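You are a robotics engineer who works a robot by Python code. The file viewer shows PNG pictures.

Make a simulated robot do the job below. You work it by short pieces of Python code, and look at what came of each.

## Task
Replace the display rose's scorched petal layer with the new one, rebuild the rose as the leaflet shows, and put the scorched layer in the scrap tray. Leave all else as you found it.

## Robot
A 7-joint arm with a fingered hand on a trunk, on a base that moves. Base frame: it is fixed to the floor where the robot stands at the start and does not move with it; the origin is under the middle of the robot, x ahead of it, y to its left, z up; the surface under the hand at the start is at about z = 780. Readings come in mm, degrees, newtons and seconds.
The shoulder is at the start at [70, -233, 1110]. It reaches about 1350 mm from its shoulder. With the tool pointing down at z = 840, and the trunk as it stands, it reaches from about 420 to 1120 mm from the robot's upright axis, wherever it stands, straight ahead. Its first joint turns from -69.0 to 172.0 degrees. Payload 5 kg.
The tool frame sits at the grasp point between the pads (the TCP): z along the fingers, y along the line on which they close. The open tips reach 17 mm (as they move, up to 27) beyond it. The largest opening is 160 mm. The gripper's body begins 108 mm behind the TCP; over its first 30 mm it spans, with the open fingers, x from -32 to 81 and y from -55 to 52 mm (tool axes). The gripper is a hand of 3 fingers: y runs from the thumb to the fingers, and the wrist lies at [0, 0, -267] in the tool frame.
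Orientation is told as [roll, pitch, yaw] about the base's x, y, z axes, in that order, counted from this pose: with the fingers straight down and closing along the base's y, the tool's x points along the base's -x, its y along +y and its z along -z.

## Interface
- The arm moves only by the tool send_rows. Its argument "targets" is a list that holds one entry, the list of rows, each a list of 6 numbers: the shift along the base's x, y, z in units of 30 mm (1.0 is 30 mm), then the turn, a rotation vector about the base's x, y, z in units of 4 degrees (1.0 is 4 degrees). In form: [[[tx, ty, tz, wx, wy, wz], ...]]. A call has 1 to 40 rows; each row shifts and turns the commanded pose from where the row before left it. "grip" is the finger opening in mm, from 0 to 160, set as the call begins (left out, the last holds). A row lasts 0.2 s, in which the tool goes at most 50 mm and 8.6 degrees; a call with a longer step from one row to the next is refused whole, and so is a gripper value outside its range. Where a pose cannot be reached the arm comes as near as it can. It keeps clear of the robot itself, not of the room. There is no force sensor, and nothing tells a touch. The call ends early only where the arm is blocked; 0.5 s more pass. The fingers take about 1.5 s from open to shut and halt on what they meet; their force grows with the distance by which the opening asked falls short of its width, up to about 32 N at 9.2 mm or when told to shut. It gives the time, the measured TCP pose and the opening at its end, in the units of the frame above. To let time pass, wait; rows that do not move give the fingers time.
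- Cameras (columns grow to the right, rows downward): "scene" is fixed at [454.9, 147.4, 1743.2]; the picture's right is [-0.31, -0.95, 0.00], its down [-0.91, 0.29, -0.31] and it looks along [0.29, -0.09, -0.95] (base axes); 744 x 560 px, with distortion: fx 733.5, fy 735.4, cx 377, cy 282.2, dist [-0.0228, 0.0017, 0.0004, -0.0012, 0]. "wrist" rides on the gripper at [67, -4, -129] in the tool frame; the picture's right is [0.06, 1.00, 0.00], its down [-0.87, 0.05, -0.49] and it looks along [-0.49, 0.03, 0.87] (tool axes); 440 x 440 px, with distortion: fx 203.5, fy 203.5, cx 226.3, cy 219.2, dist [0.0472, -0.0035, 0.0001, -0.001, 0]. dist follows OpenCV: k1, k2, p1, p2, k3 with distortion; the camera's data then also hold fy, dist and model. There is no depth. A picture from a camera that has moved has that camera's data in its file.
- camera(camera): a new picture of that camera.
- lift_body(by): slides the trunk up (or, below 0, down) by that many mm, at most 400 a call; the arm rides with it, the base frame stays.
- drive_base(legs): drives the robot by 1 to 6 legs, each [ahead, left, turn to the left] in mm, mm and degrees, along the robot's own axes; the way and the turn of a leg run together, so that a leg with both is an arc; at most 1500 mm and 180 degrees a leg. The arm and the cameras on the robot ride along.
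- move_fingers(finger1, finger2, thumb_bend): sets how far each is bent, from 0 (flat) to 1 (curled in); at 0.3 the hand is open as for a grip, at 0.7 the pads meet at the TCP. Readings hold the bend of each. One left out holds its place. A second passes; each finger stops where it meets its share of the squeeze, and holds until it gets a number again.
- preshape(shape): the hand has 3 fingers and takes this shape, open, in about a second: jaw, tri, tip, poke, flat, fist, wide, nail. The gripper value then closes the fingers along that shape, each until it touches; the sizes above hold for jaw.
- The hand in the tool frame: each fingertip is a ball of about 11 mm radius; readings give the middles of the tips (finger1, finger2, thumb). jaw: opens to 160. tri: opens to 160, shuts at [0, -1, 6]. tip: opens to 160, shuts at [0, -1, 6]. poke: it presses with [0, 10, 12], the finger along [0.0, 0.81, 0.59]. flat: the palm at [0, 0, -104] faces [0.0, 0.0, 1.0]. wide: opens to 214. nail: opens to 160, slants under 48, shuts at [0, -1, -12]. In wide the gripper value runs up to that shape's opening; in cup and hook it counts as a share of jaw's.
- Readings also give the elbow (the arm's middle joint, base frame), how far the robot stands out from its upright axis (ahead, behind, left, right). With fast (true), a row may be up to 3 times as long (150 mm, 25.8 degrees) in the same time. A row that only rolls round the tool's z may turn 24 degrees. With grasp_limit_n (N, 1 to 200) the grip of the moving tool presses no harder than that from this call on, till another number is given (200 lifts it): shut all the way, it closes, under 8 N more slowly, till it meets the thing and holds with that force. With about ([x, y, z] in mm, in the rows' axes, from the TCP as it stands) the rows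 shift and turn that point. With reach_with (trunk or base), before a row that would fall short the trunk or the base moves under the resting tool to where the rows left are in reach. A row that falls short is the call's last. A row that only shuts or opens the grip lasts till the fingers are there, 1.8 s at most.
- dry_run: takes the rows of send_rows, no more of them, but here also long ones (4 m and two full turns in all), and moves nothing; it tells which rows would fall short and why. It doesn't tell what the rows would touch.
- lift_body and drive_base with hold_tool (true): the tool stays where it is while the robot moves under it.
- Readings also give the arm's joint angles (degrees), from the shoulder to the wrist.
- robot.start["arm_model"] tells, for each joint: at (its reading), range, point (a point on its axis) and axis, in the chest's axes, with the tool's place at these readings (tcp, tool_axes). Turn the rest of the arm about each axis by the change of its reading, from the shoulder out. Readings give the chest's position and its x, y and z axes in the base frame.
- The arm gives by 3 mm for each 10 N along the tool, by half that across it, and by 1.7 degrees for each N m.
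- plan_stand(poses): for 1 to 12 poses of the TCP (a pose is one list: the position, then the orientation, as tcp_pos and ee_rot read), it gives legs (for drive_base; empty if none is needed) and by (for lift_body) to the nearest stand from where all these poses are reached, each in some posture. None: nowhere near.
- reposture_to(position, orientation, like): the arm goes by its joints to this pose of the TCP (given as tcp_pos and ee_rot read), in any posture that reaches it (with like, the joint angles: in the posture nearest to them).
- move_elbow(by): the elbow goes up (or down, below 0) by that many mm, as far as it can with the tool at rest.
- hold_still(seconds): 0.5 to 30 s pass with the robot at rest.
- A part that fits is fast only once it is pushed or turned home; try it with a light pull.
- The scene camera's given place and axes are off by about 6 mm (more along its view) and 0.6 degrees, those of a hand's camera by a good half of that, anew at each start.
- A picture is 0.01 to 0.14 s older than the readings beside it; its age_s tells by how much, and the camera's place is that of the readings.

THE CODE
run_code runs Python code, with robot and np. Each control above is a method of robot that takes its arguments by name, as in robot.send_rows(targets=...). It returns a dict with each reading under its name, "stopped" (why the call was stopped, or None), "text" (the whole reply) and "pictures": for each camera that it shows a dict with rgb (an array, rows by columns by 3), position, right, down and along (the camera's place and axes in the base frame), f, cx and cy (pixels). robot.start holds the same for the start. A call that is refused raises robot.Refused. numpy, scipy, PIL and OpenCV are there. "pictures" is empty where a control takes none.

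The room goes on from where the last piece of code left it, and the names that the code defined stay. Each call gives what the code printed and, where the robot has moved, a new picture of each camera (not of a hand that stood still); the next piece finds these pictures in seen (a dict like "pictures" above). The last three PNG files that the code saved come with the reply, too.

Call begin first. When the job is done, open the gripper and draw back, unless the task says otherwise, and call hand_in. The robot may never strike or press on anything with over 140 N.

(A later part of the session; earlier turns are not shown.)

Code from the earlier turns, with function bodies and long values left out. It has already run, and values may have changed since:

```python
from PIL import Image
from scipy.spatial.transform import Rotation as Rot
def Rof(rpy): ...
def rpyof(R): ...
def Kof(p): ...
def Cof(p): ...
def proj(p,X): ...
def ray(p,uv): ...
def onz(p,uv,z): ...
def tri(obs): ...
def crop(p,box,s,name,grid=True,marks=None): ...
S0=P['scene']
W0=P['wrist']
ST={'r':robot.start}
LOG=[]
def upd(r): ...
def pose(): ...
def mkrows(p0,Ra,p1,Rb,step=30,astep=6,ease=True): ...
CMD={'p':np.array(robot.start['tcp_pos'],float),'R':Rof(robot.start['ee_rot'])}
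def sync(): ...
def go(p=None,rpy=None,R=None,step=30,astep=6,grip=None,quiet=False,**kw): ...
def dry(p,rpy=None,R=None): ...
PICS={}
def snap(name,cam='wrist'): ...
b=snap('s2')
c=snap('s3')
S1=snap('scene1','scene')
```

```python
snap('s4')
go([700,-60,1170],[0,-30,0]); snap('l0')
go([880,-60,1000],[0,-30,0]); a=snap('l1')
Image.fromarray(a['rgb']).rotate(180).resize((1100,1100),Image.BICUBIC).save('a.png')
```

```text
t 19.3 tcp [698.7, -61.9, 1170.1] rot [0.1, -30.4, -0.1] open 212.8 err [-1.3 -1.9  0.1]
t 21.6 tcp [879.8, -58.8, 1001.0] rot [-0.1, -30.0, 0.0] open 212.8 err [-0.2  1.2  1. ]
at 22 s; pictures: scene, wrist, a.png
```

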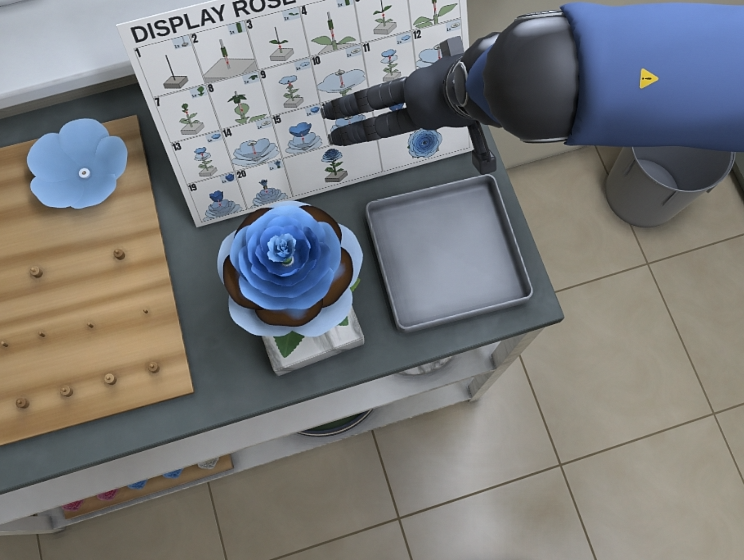

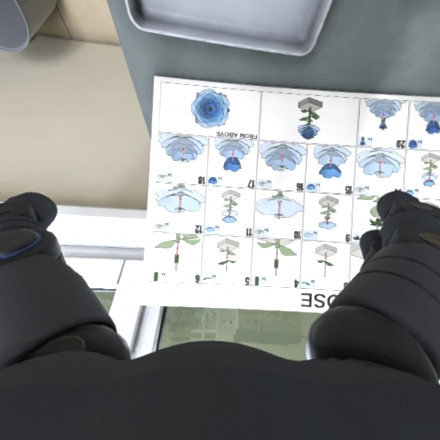

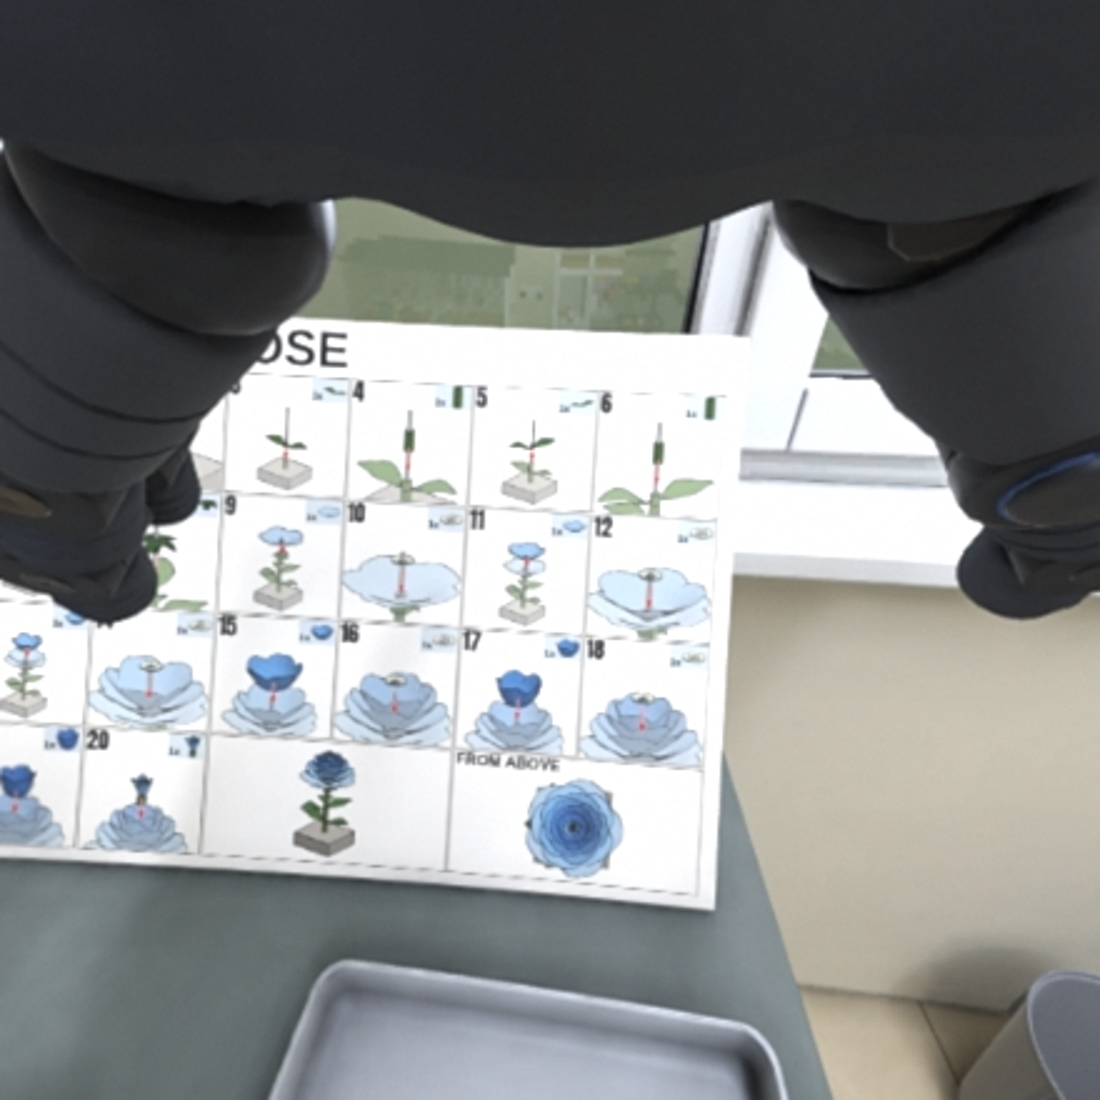

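```python
print(tri([(PICS['l1'],(153.5,76)),(W0,(203,218)),(PICS['s4'],(99.5,105))]))
print(tri([(PICS['l1'],(139.5,305)),(PICS['s4'],(104,225))]))
go([945,-60,880],[0,-35,0]); a=snap('l2')
crop(a,(120,60,380,320),5,None,grid=False).rotate(180).save('a.png')
```

```text
(array([ 898.34, -157.97,  787.54]), [array([-0.6, -2.3]), array([0.3, 1.8]), array([-0.7, -1.2])])
(array([1057.9 , -164.14, 1041.75]), [array([-1.1,  1. ]), array([ 0.5, -0.4])])
t 23.1 tcp [944.1, -61.8, 879.8] rot [-0.2, -34.9, 0.5] open 212.8 err [-0.9 -1.8 -0.2]
at 23 s; pictures: scene, wrist, a.png
```

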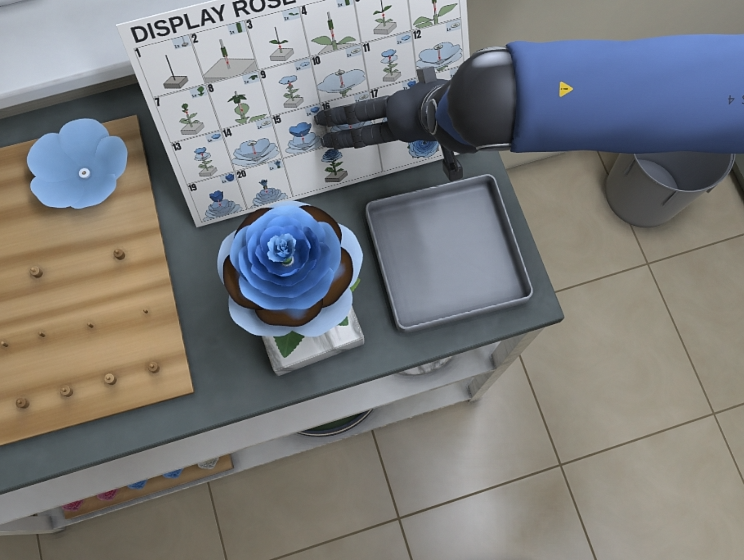

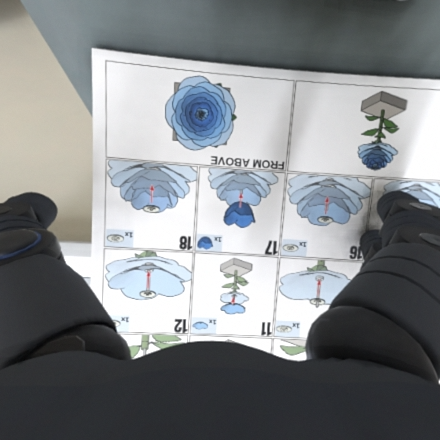

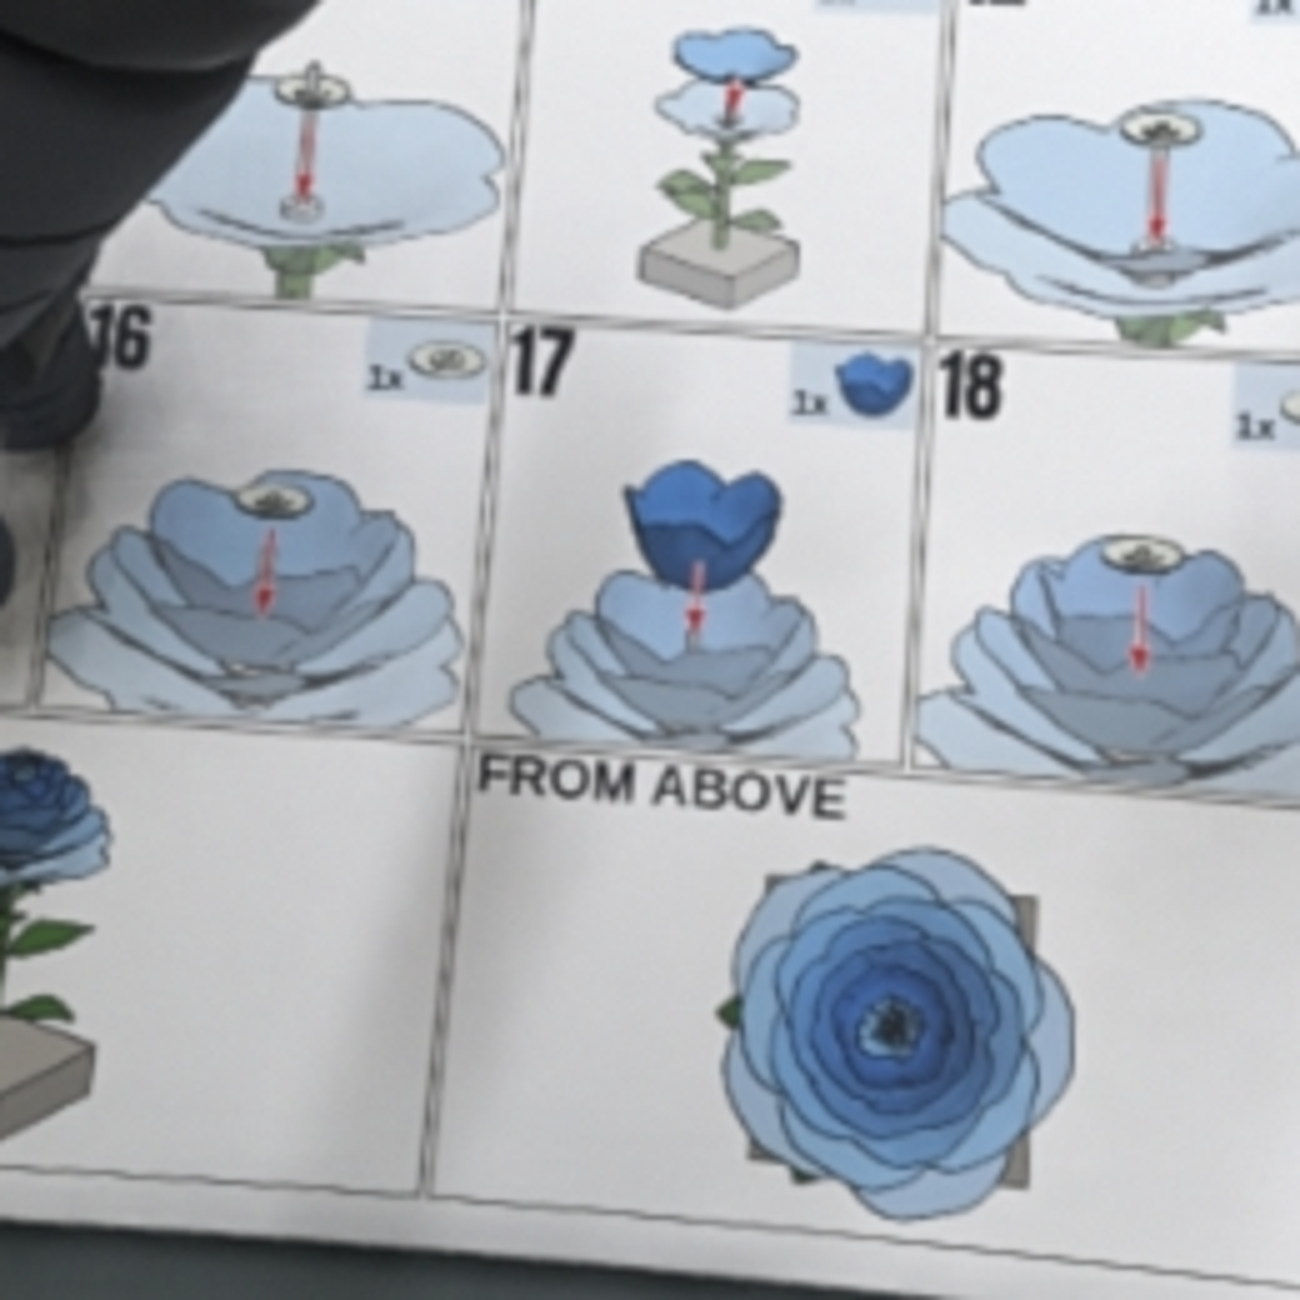

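```python
go([860,-60,960],[0,-35,0])
go([700,-60,1170],[0,-30,0])
go([640,-60,1170],[0,0,0])
s=snap('scene2','scene')
d=np.abs(s['rgb'].astype(int)-S1['rgb'].astype(int)).max(2)
Image.fromarray(np.clip(d*4,0,255).astype(np.uint8)).save('a.png')
```

```text
t 24.4 tcp [861.2, -59.2, 959.8] rot [0.0, -35.0, -0.2] open 213.2 err [ 1.2  0.8 -0.2]
t 26.6 tcp [701.3, -61.4, 1170.6] rot [-0.1, -30.1, -0.1] open 213.2 err [ 1.3 -1.4  0.6]
t 28.2 tcp [639.2, -58.1, 1169.9] rot [0.2, -0.2, 0.2] open 213.2 err [-0.8  1.9 -0.1]
at 28 s; pictures: scene, wrist, a.png
```

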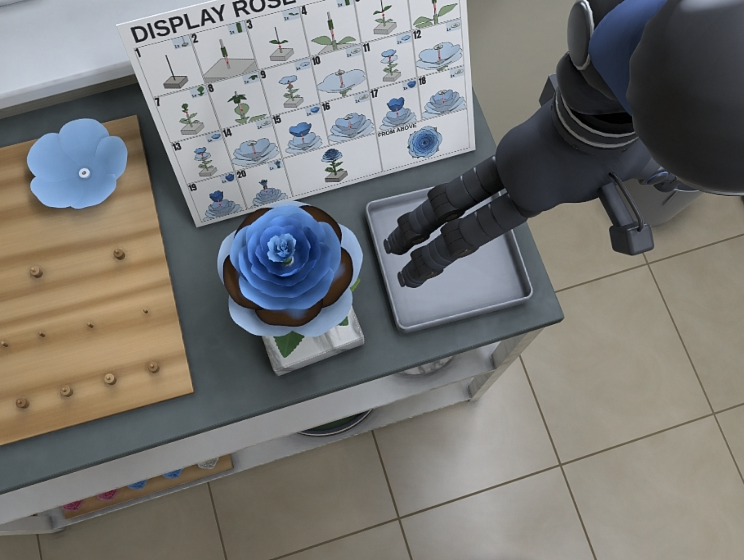

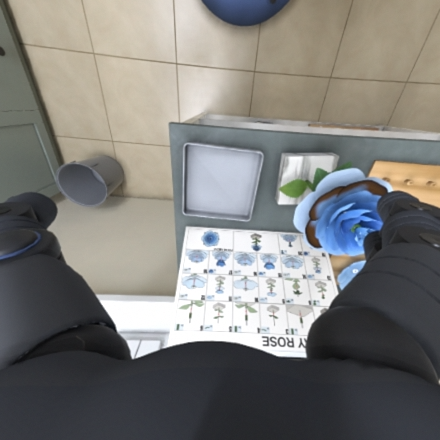

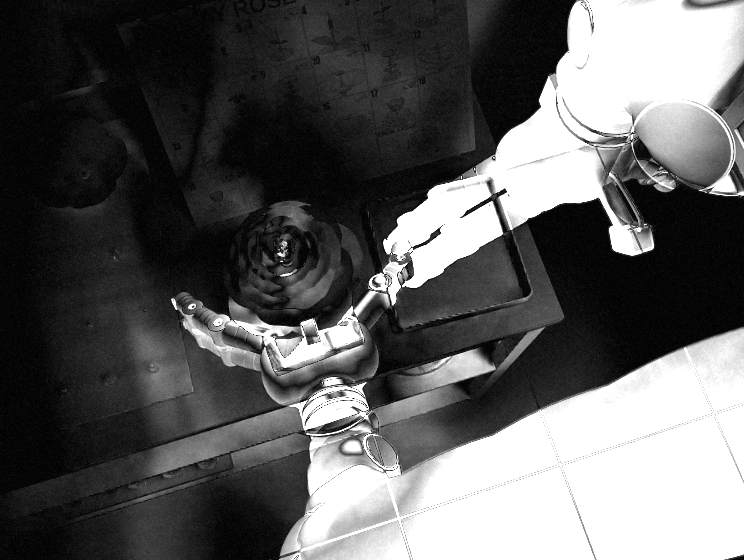

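```python
CMD['p']=np.array([639.3,-58.2,1169.3]); CMD['R']=Rof([0.1,-0.05,0.1])
def go(p=None,rpy=None,R=None,step=30,astep=6,grip=None,quiet=False,d=None,hold=0,**kw):
    p0,Ra=CMD['p'].copy(),CMD['R'].copy()
    if p is None: p=p0
    p=np.array(p,float)
    if d is not None: p=p+np.array(d,float)
    if R is None: R=Ra if rpy is None else Rof(rpy)
    rows=mkrows(p0,Ra,p,R,step,astep)+[[0]*6]*hold
    ok=True
    for i in range(0,len(rows),40):
        a=dict(targets=[[list(map(float,x)) for x in rows[i:i+40]]],**kw)
        if grip is not None: a['grip']=float(grip)
        r=upd(robot.send_rows(**a))
        if r['stopped']: print('STOPPED',r['stopped'],r['text']); ok=False; break
    if ok: CMD['p'],CMD['R']=p,R
    else: sync()
    e=np.array(r['tcp_pos'])-p; er=Rot.from_matrix(Rof(r['ee_rot'])@R.T).as_rotvec(degrees=True)
    LOG.append((p.copy(),R.copy(),e,er))
    if not quiet: print('t',r['time_s'],'cmd',p,'rot',r['ee_rot'],'open',r['opening'],'err',e,er)
    return r
def snap(name,cam='wrist'):
    r=robot.camera(camera=cam); p=r['pictures'][cam]; p=dict(p); p['tcp']=np.array(ST['r']['tcp_pos']); p['rot']=np.array(ST['r']['ee_rot']); p['cp']=CMD['p'].copy(); p['cR']=CMD['R'].copy(); p['tips']=np.array(ST['r']['fingertips']); p['cam']=cam; p['q']=ST['r']['joint angles']; PICS[name]=p; return p
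dry([800,500,1170],[0,0,0])
go([700,200,1170],[0,0,0]); snap('b00')
go([800,500,1100],[0,0,0]); a=snap('b0')
print(ST['r']['text'])
Image.fromarray(a['rgb']).resize((1100,1100),Image.BICUBIC).save('a.png')
```

```text
would fall short: row 4, 5, 6 (row 4: the arm would meet the robot's body; short by 36.0 mm and 0.0 degrees; no clear posture reaches the last pose from here; it does with the base 141.0 mm ahead and 141.0 to the left and the trunk moved by 150.0; it does with the tool turned by [30.0, 0.0, 0.0] degrees about the base axes; with reach_with the robot looks for a place from which the rows are in reach)
fingertips at the last pose, as now bent (base frame): [[786.0, 616.0, 1181.0], [816.0, 618.0, 1182.0], [800.0, 380.0, 1185.0]]
t 30.5 cmd [ 700.  200. 1170.] rot [0.0, 0.1, 0.1] open 213.2 err [-0.8 -1.   0.2] [-0.   0.1  0.1]
t 33.2 cmd [ 800.  500. 1100.] rot [0.0, 0.0, 0.1] open 213.2 err [ -64.4 -191.3   46.3] [0.  0.  0.1]
time_s: 33.2
tcp_pos: [735.6, 308.7, 1146.3]
ee_rot: [0.0, 0.0, 0.1]
opening: 213.2
shape: wide
bend: [0.09, 0.07, 0.0]
fingertips: [[15.1, 117.2, -11.0], [-15.2, 119.1, -11.7], [-0.2, -118.8, -15.1]]
joint angles: [135.9, -16.4, -115.6, 61.6, -79.6, 56.5, 72.8]
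elbow: [449.8, -42.9, 1478.7]
out of reach, approached as far as the arm can: row 5 (row 5: the arm would meet the robot's body; short by 30.0 mm and 0.0 degrees)
joints allow a turn about the tool's z of: [100.0, 0.0]
trunk travel left (down, up): [-500.0, 440.0]
robot x, y, heading: [-0.4, -0.3, 0.1]
stands out: [797.0, 280.0, 441.0, 319.0]
chest position: [5.2, 0.3, 1109.8]
chest axes: [[1.0, 0.0001, -0.0043], [-0.0001, 1.0, 0.0], [0.0043, 0.0, 1.0]]
at 33 s; pictures: scene, wrist, a.png
```

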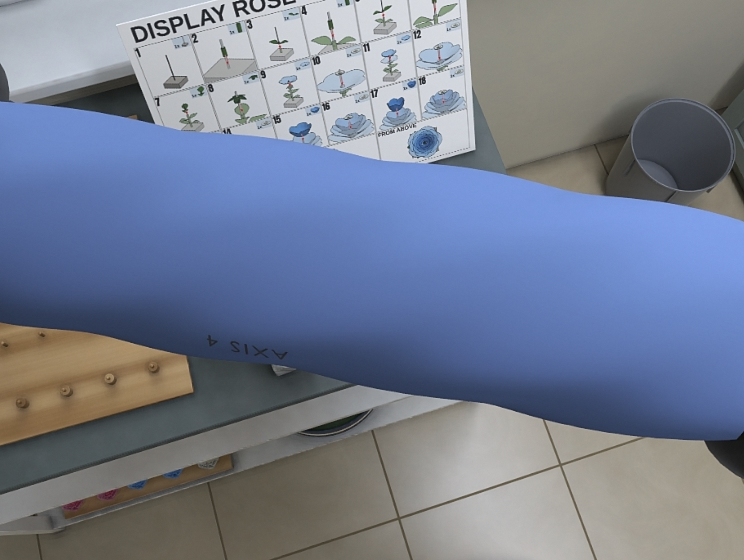

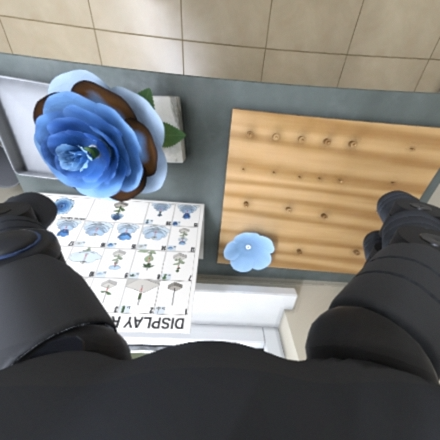

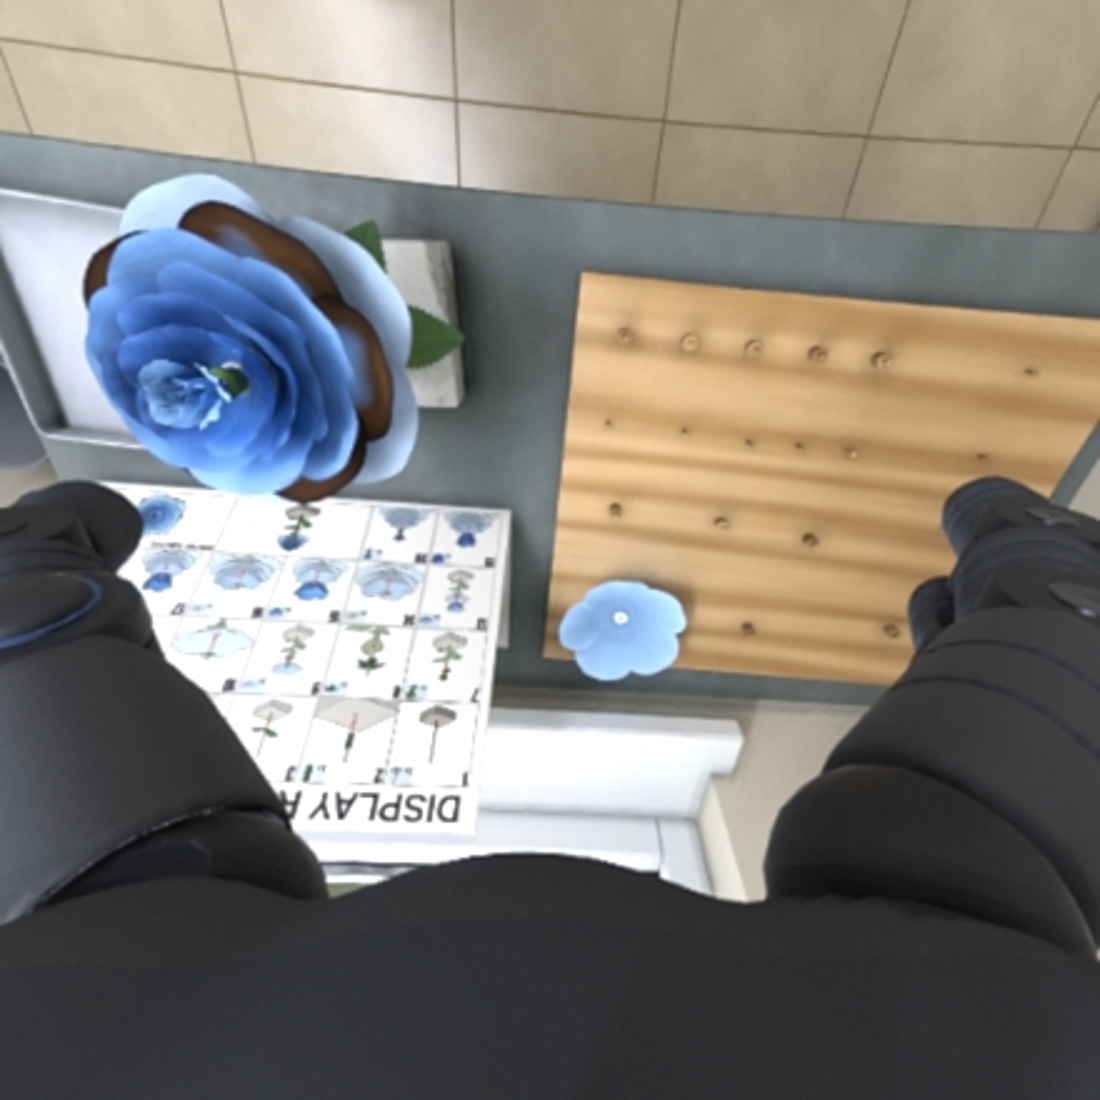

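```python
sync()
def go(p=None,rpy=None,R=None,step=30,astep=6,grip=None,quiet=False,d=None,hold=0,**kw):
    p0,Ra=CMD['p'].copy(),CMD['R'].copy()
    if p is None: p=p0
    p=np.array(p,float)
    if d is not None: p=p+np.array(d,float)
    if R is None: R=Ra if rpy is None else Rof(rpy)
    rows=mkrows(p0,Ra,p,R,step,astep)+[[0]*6]*hold
    ok=True
    for i in range(0,len(rows),40):
        a=dict(targets=[[list(map(float,x)) for x in rows[i:i+40]]],**kw)
        if grip is not None: a['grip']=float(grip)
        r=upd(robot.send_rows(**a))
        if r['stopped'] or 'out of reach' in r['text']: print('STOPPED',r['stopped'],r['text']); ok=False; break
    if ok: CMD['p'],CMD['R']=p,R
    else:
        sync(); raise RuntimeError('move failed')
    e=np.array(r['tcp_pos'])-p; er=Rot.from_matrix(Rof(r['ee_rot'])@R.T).as_rotvec(degrees=True)
    LOG.append((p.copy(),R.copy(),e,er))
    if not quiet: print('t',r['time_s'],'cmd',p,'rot',r['ee_rot'],'open',r['opening'],'err',e,er)
    return r
poses=[[730,152,1150,0,0,0],[730,152,980,0,0,0],[730,370,800,0,0,0],[730,600,800,0,0,0],[900,610,830,0,0,0],[1035,405,830,0,0,0],[1035,560,830,0,0,0],[770,-60,850,0,0,0],[730,600,1150,0,0,0],[1035,405,1150,0,0,0]]
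r=robot.plan_stand(poses=poses); print(r['text'])
go([640,200,1200],[0,0,0])
dry([600,200,1200],[25,35,0])
```

```text
legs: [[225.0, 300.0, 0.0]]
by: 0.0
t 34.9 cmd [ 640.  200. 1200.] rot [0.2, 0.1, -0.4] open 213.2 err [ 2.2 -1.5  0. ] [ 0.2  0.1 -0.4]
every row is in reach
fingertips at the last pose, as now bent (base frame): [[620.0, 302.0, 1257.0], [646.0, 304.0, 1241.0], [578.0, 86.0, 1170.0]]
at 35 s; pictures: scene, wrist
```

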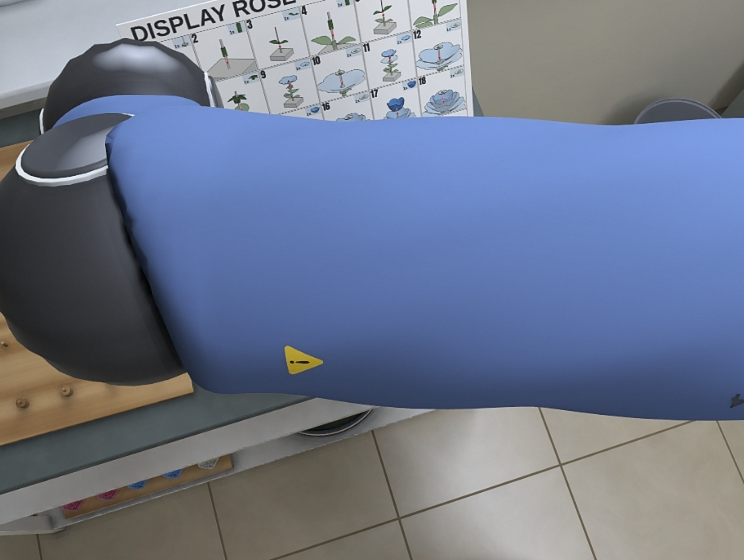

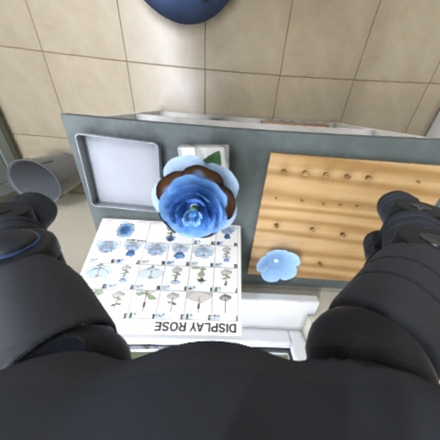

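```python
snap('b01')
go([560,200,1200],[15,28,0]); snap('f0')
```

```text
t 37.3 cmd [ 560.  200. 1200.] rot [15.3, 28.3, -0.1] open 213.2 err [ 3.  -2.5 -0.5] [ 0.26  0.3  -0.24]
at 37 s; pictures: scene, wrist
```

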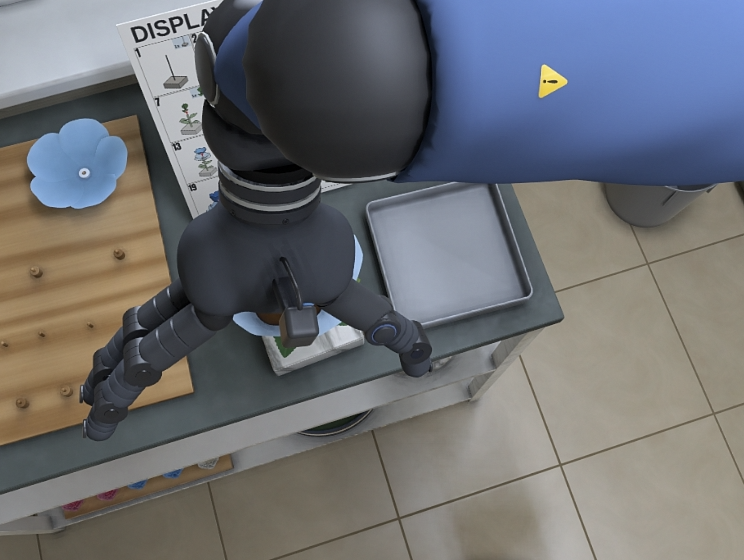

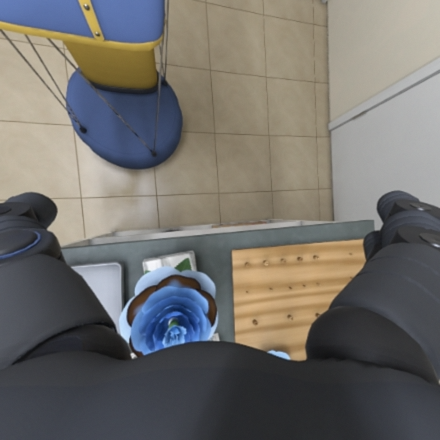

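```python
print(onz(PICS['f0'],(330,100),0),onz(PICS['f0'],(332,200),0))
go([560,0,1200],[0,0,0])
r=upd(robot.drive_base(legs=[[0,400,0],[150,0,0]])); print(r['text']); sync()
```

```text
[-227.4 1398.9    0. ] [ 529.16 1380.85    0.  ]
t 39.7 cmd [ 560.    0. 1200.] rot [0.0, 0.3, -0.2] open 213.2 err [-0.3 -3.3 -0.3] [ 0.   0.3 -0.2]
time_s: 43.7
tcp_pos: [711.9, 389.7, 1198.5]
ee_rot: [0.1, 0.3, -0.6]
opening: 213.2
shape: wide
bend: [0.09, 0.07, 0.0]
fingertips: [[15.1, 117.2, -11.0], [-15.2, 119.1, -11.7], [-0.2, -118.8, -15.1]]
joint angles: [151.2, 20.3, -111.1, 111.1, -71.2, 53.9, 89.1]
elbow: [493.1, -0.2, 1573.2]
trunk travel left (down, up): [-500.0, 440.0]
robot x, y, heading: [152.9, 395.6, -0.1]
stands out: [616.0, 280.0, 280.0, 484.0]
chest position: [155.7, 392.6, 1109.6]
chest axes: [[1.0, -0.0069, -0.0038], [0.0069, 1.0, 0.0025], [0.0038, -0.0025, 1.0]]
at 44 s; pictures: scene, wrist
```

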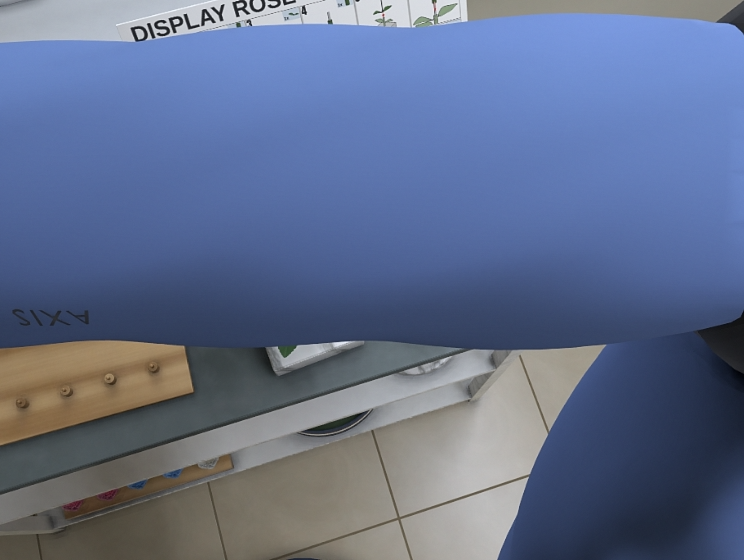

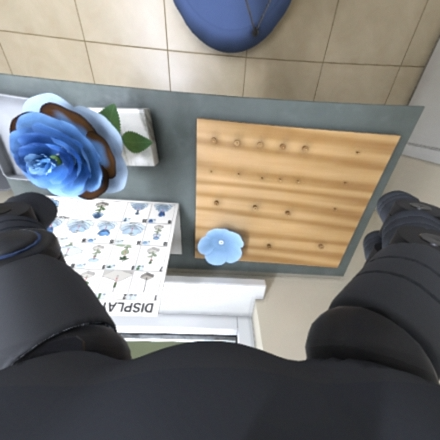

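```python
for p in [[730,152,1150],[730,152,980],[730,370,810],[730,600,810],[900,610,830],[1035,405,830],[1035,560,830],[770,-60,850],[900,610,1150],[1035,560,1150]]:
    p0,Ra=pose(); rows=mkrows(p0,Ra,p,Rof([0,0,0]),100,20)
    print(p,robot.dry_run(targets=[[list(map(float,x)) for x in rows]])['text'].split('\n')[0])
go([780,480,1000],[0,0,0])
snap('b1')
ims=[]
for sh in ['jaw','tri','tip','nail']:
    upd(robot.preshape(shape=sh))
    for g in [130,100,70,48,30,15]:
        r=go(grip=g,hold=2,quiet=True); print(sh,g,r['opening'],r['bend'],r['fingertips'])
        if g in(48,15):
            a=snap(f'h_{sh}_{g}'); ims.append(a['rgb'][100:340,100:340])
Image.fromarray(np.vstack([np.hstack(ims[0::2]),np.hstack(ims[1::2])])).resize((1920,960),Image.BICUBIC).save('a.png')
```

```text
[730, 152, 1150] every row is in reach
[730, 152, 980] every row is in reach
[730, 370, 810] every row is in reach
[730, 600, 810] every row is in reach
[900, 610, 830] every row is in reach
[1035, 405, 830] every row is in reach
[1035, 560, 830] every row is in reach
[770, -60, 850] every row is in reach
[900, 610, 1150] every row is in reach
[1035, 560, 1150] every row is in reach
t 46.4 cmd [ 780.  480. 1000.] rot [0.1, 0.0, -0.2] open 213.2 err [1.8 2.1 0.4] [ 0.1 -0.  -0.2]
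jaw 130 129.3 [0.37, 0.37, 0.38] [[15.0, 75.8, 6.3], [-15.2, 75.7, 5.5], [0.4, -76.8, 5.7]]
jaw 100 98.9 [0.45, 0.45, 0.46] [[15.3, 60.3, 7.3], [-15.5, 60.4, 5.3], [0.0, -62.1, 4.3]]
jaw 70 70.4 [0.52, 0.53, 0.52] [[15.7, 46.4, 5.1], [-14.7, 46.0, 6.2], [0.2, -46.4, 3.3]]
jaw 48 47.4 [0.58, 0.58, 0.58] [[14.7, 33.6, 5.7], [-15.1, 34.3, 5.8], [-0.5, -36.1, 4.3]]
jaw 30 30.5 [0.62, 0.63, 0.62] [[15.2, 26.1, 7.0], [-14.8, 25.8, 6.0], [-0.1, -26.9, 4.9]]
jaw 15 14.4 [0.66, 0.66, 0.66] [[14.6, 17.8, 6.1], [-14.8, 18.1, 7.0], [0.1, -18.4, 5.1]]
tri 130 127.9 [0.38, 0.38, 0.38] [[14.9, 75.0, 6.8], [-15.3, 74.3, 7.4], [1.1, -76.6, 4.6]]
tri 100 98.4 [0.45, 0.45, 0.46] [[15.2, 59.8, 6.1], [-14.8, 60.3, 7.0], [0.3, -62.1, 5.5]]
tri 70 69.2 [0.53, 0.53, 0.53] [[15.1, 45.7, 6.2], [-15.1, 44.9, 7.2], [-0.1, -46.7, 4.9]]
tri 48 47.6 [0.58, 0.58, 0.58] [[13.5, 33.6, 6.3], [-14.2, 34.6, 6.0], [0.2, -35.4, 5.6]]
tri 30 30.8 [0.63, 0.62, 0.62] [[15.0, 25.1, 5.4], [-15.4, 25.9, 6.7], [0.1, -27.1, 3.6]]
tri 15 15.5 [0.66, 0.66, 0.66] [[14.6, 18.3, 7.5], [-14.7, 17.9, 6.0], [0.0, -19.1, 5.4]]
tip 130 129.6 [0.38, 0.37, 0.38] [[14.8, 75.0, 6.9], [-15.2, 76.3, 6.6], [-0.1, -76.9, 4.6]]
tip 100 98.8 [0.45, 0.45, 0.46] [[15.0, 60.3, 6.5], [-15.1, 60.0, 7.4], [0.3, -61.7, 5.2]]
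tip 70 69.2 [0.53, 0.53, 0.53] [[15.2, 45.5, 5.5], [-14.3, 45.2, 6.2], [0.6, -47.3, 5.1]]
tip 48 47.1 [0.58, 0.58, 0.58] [[14.8, 34.1, 7.0], [-15.4, 34.5, 7.3], [-0.4, -35.4, 4.8]]
tip 30 31.3 [0.63, 0.63, 0.62] [[15.3, 25.4, 6.5], [-15.3, 25.2, 5.3], [0.2, -27.2, 4.0]]
tip 15 15.8 [0.67, 0.67, 0.66] [[14.5, 16.8, 6.4], [-15.0, 18.0, 6.0], [0.0, -19.5, 4.9]]
nail 130 129.7 [0.38, 0.38, 0.38] [[15.2, 75.3, 6.8], [-14.7, 75.0, 7.3], [0.3, -76.5, 3.7]]
nail 100 99.7 [0.45, 0.45, 0.45] [[15.3, 60.1, 6.4], [-14.7, 60.3, 7.2], [-0.2, -61.9, 4.8]]
nail 70 70.3 [0.53, 0.53, 0.51] [[14.8, 45.3, 5.4], [-15.3, 45.8, 5.3], [-0.4, -47.3, 4.0]]
nail 48 48.6 [0.62, 0.62, 0.46] [[14.4, 33.9, -11.8], [-14.6, 34.6, -10.8], [-0.4, -36.3, -12.8]]
nail 30 29.5 [0.68, 0.68, 0.53] [[15.3, 25.3, -11.8], [-14.8, 24.9, -12.5], [-1.0, -27.0, -12.4]]
nail 15 14.3 [0.71, 0.71, 0.58] [[15.6, 17.9, -11.5], [-14.4, 17.9, -11.0], [-0.5, -18.2, -13.3]]
at 87 s; pictures: scene, wrist, a.png
```

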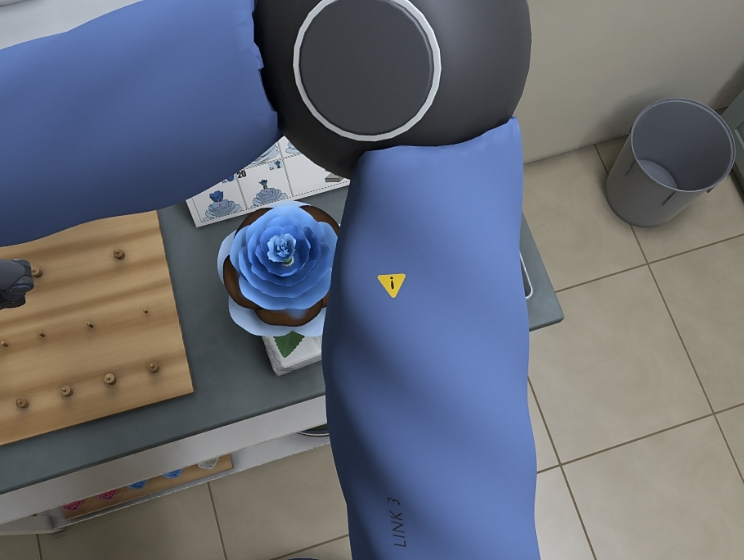

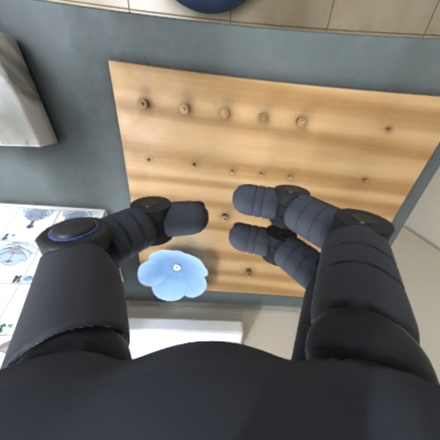

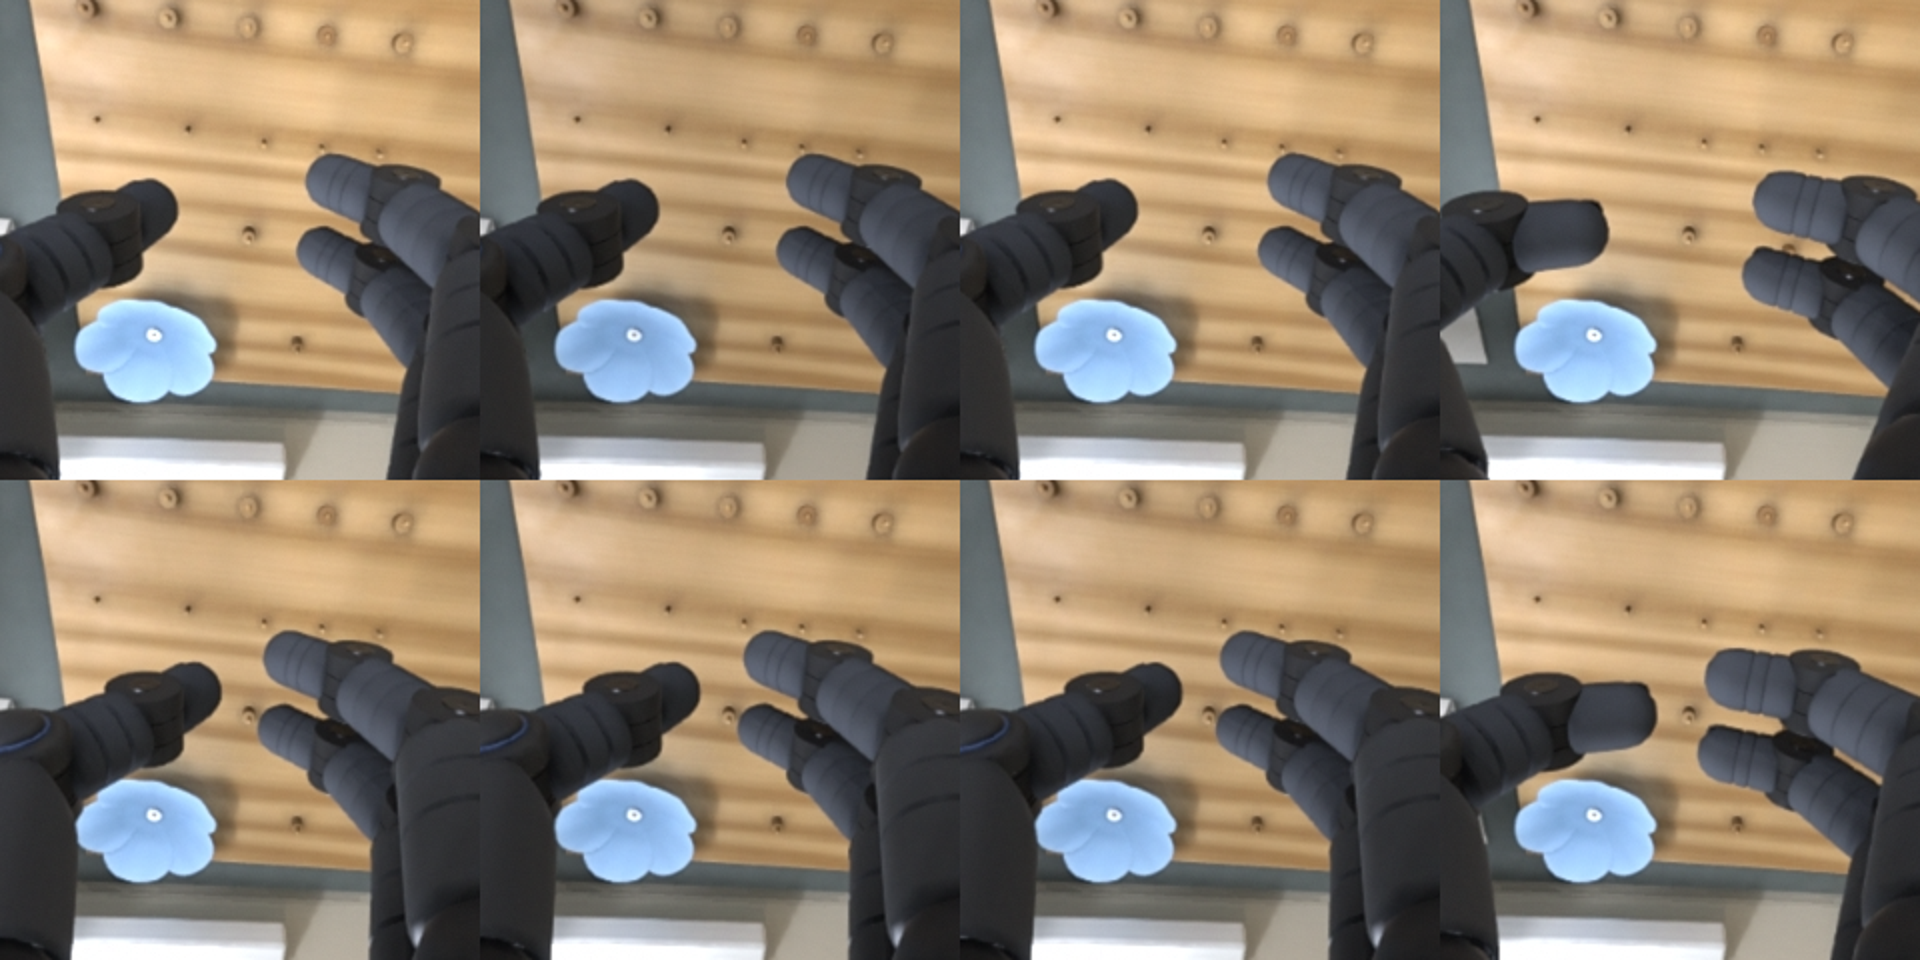

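```python
upd(robot.preshape(shape='jaw'))
go([790,480,900],[0,0,0],grip=160); snap('p0')
go([740,430,900],[0,0,0]); snap('p1')
go([900,430,900],[0,0,0]); snap('p2')
go([900,560,900],[0,0,0]); snap('p3')
go([1020,480,920],[0,0,0]); snap('p4')
ims=[PICS[k]['rgb'] for k in ['p0','p1','p2','p3','p4']]
Image.fromarray(np.hstack(ims[:2])).resize((1760,880),Image.BICUBIC).save('a.png')
Image.fromarray(np.hstack(ims[2:4])).resize((1760,880),Image.BICUBIC).save('b.png')
```

```text
t 89.7 cmd [790. 480. 900.] rot [0.1, 0.0, -0.2] open 158.8 err [0.2 1.6 0.8] [ 0.1 -0.  -0.2]
t 90.7 cmd [740. 430. 900.] rot [0.2, -0.2, -0.1] open 158.8 err [0.4 1.2 1.6] [ 0.2 -0.2 -0.1]
t 92.4 cmd [900. 430. 900.] rot [0.1, 0.0, 0.0] open 158.8 err [1.3 2.6 0.8] [0.1 0.  0. ]
t 94.0 cmd [900. 560. 900.] rot [0.0, -0.1, -0.1] open 158.8 err [0.6 0.7 1.8] [-0.  -0.1 -0.1]
t 95.5 cmd [1020.  480.  920.] rot [0.2, 0.1, 0.0] open 158.8 err [-0.3  1.3  0.9] [ 0.2  0.1 -0. ]
at 95 s; pictures: scene, wrist, a.png, b.png
```

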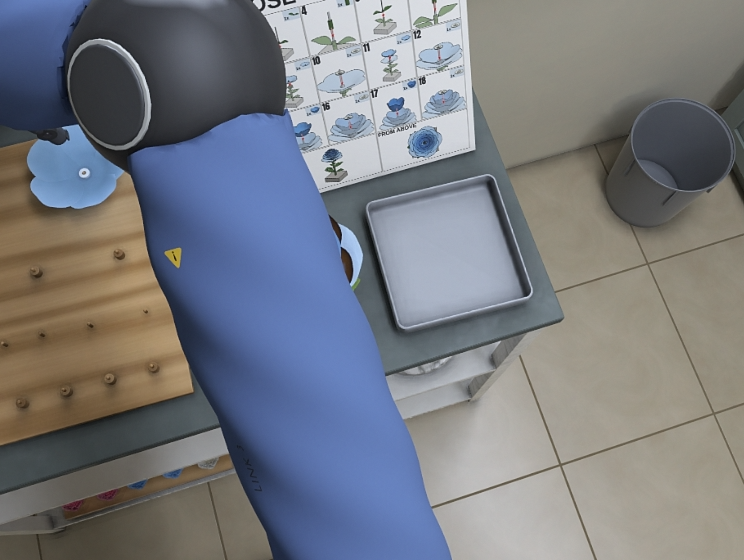

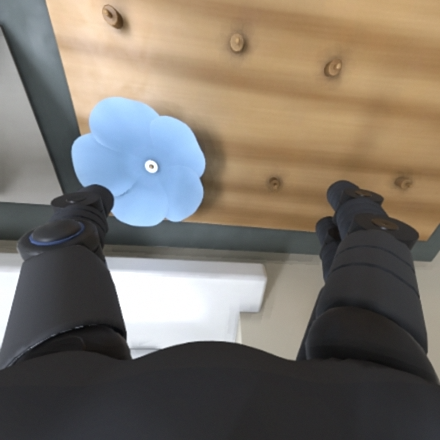

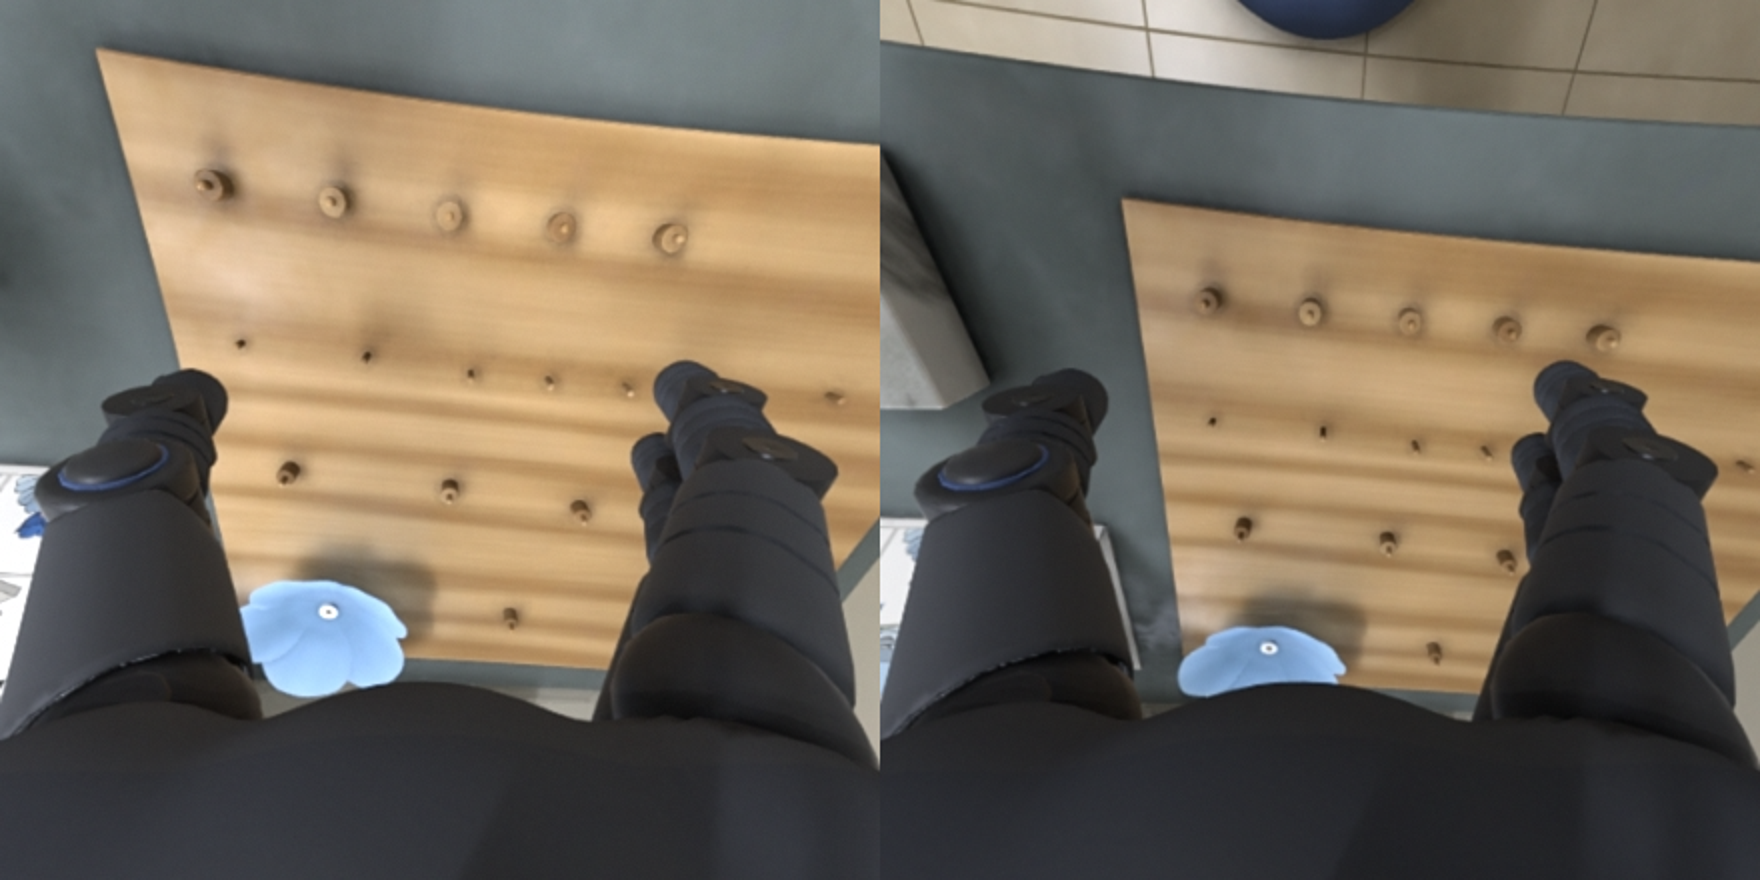

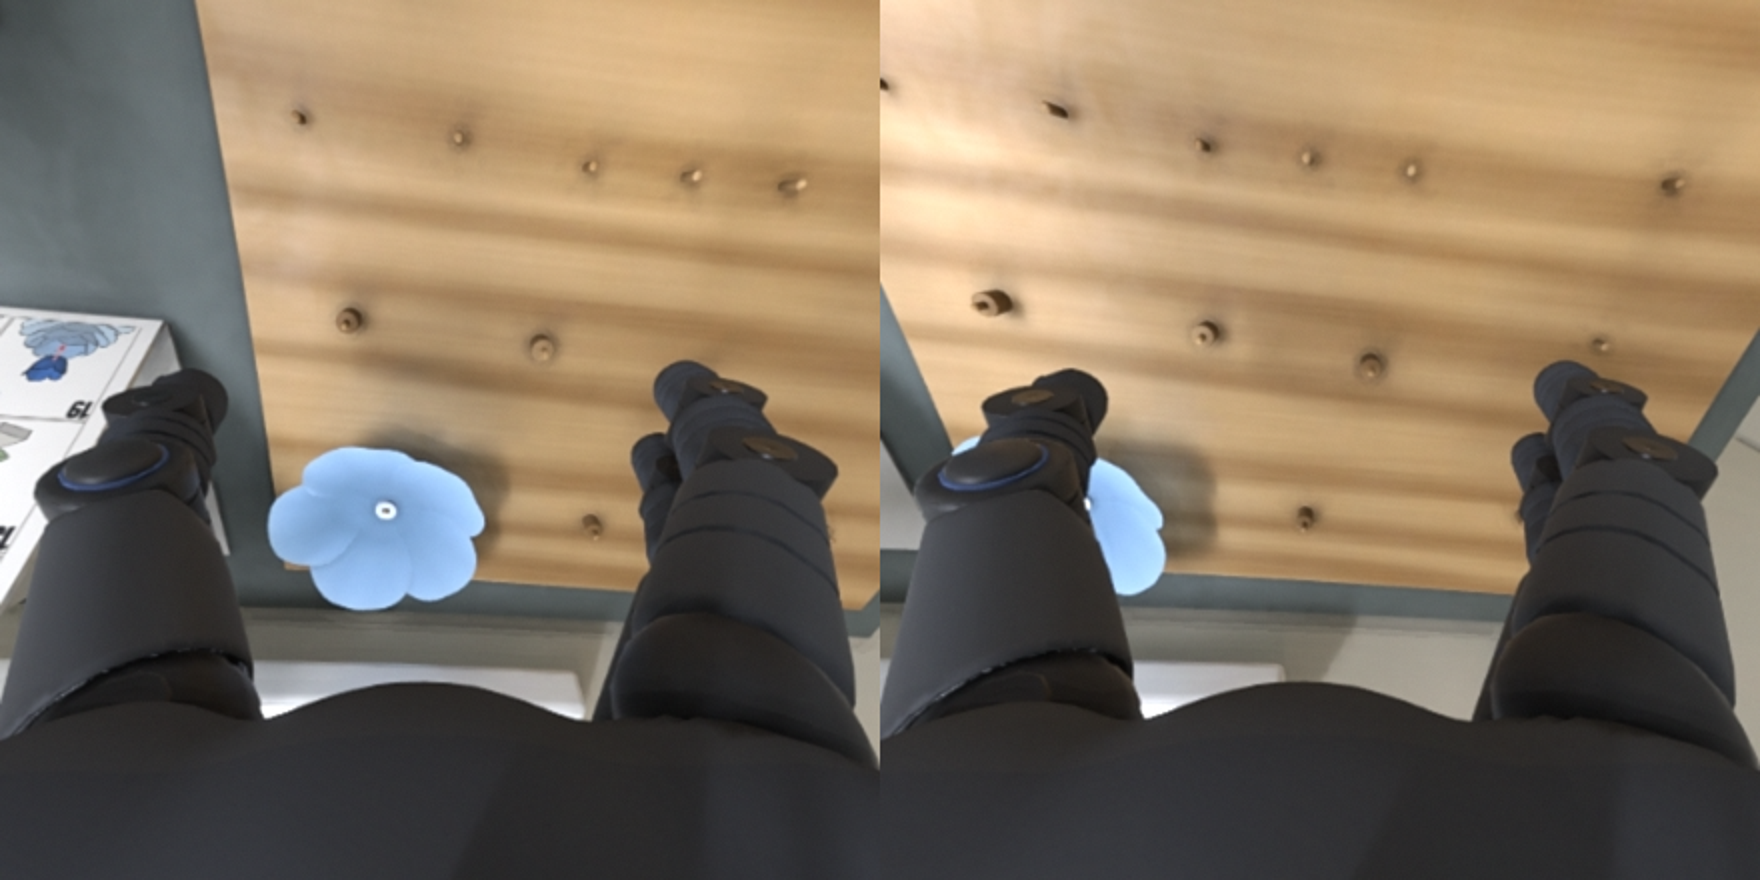

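```python
def recenter(n=5):
    e=np.mean([l[2] for l in LOG[-n:]],0); er=np.mean([l[3] for l in LOG[-n:]],0)
    CMD['p']=CMD['p']+e; CMD['R']=Rot.from_rotvec(er,degrees=True).as_matrix()@CMD['R']; print('recentered',e,er)
recenter(6)
go([900,480,950],[0,0,0])
dry([900,480,860],[0,-45,0])
go([900,480,900],[0,-45,0]); snap('p5')
go([900,480,850],[0,-45,0]); a=snap('p6')
Image.fromarray(a['rgb']).rotate(180).resize((1320,1320),Image.BICUBIC).save('a.png')
print(ST['r']['joint angles'])
```

```text
recentered [0.63 1.55 1.07] [ 0.12 -0.03 -0.1 ]
t 96.9 cmd [900. 480. 950.] rot [-0.3, -0.1, 0.4] open 158.8 err [ 1.   0.  -0.2] [-0.3 -0.1  0.4]
every row is in reach
fingertips at the last pose, as now bent (base frame): [[893.0, 570.0, 846.0], [915.0, 569.0, 866.0], [903.0, 388.0, 856.0]]
t 98.9 cmd [900. 480. 900.] rot [0.1, -44.9, -0.3] open 158.8 err [0.5 0.6 0.2] [ 0.07  0.1  -0.23]
t 99.7 cmd [900. 480. 850.] rot [0.0, -44.9, -0.2] open 158.8 err [0.9 0.5 0.9] [ 0.   0.1 -0.2]
[126.8, -1.2, -127.5, 120.6, -60.6, -25.6, 117.7]
at 100 s; pictures: scene, wrist, a.png
```

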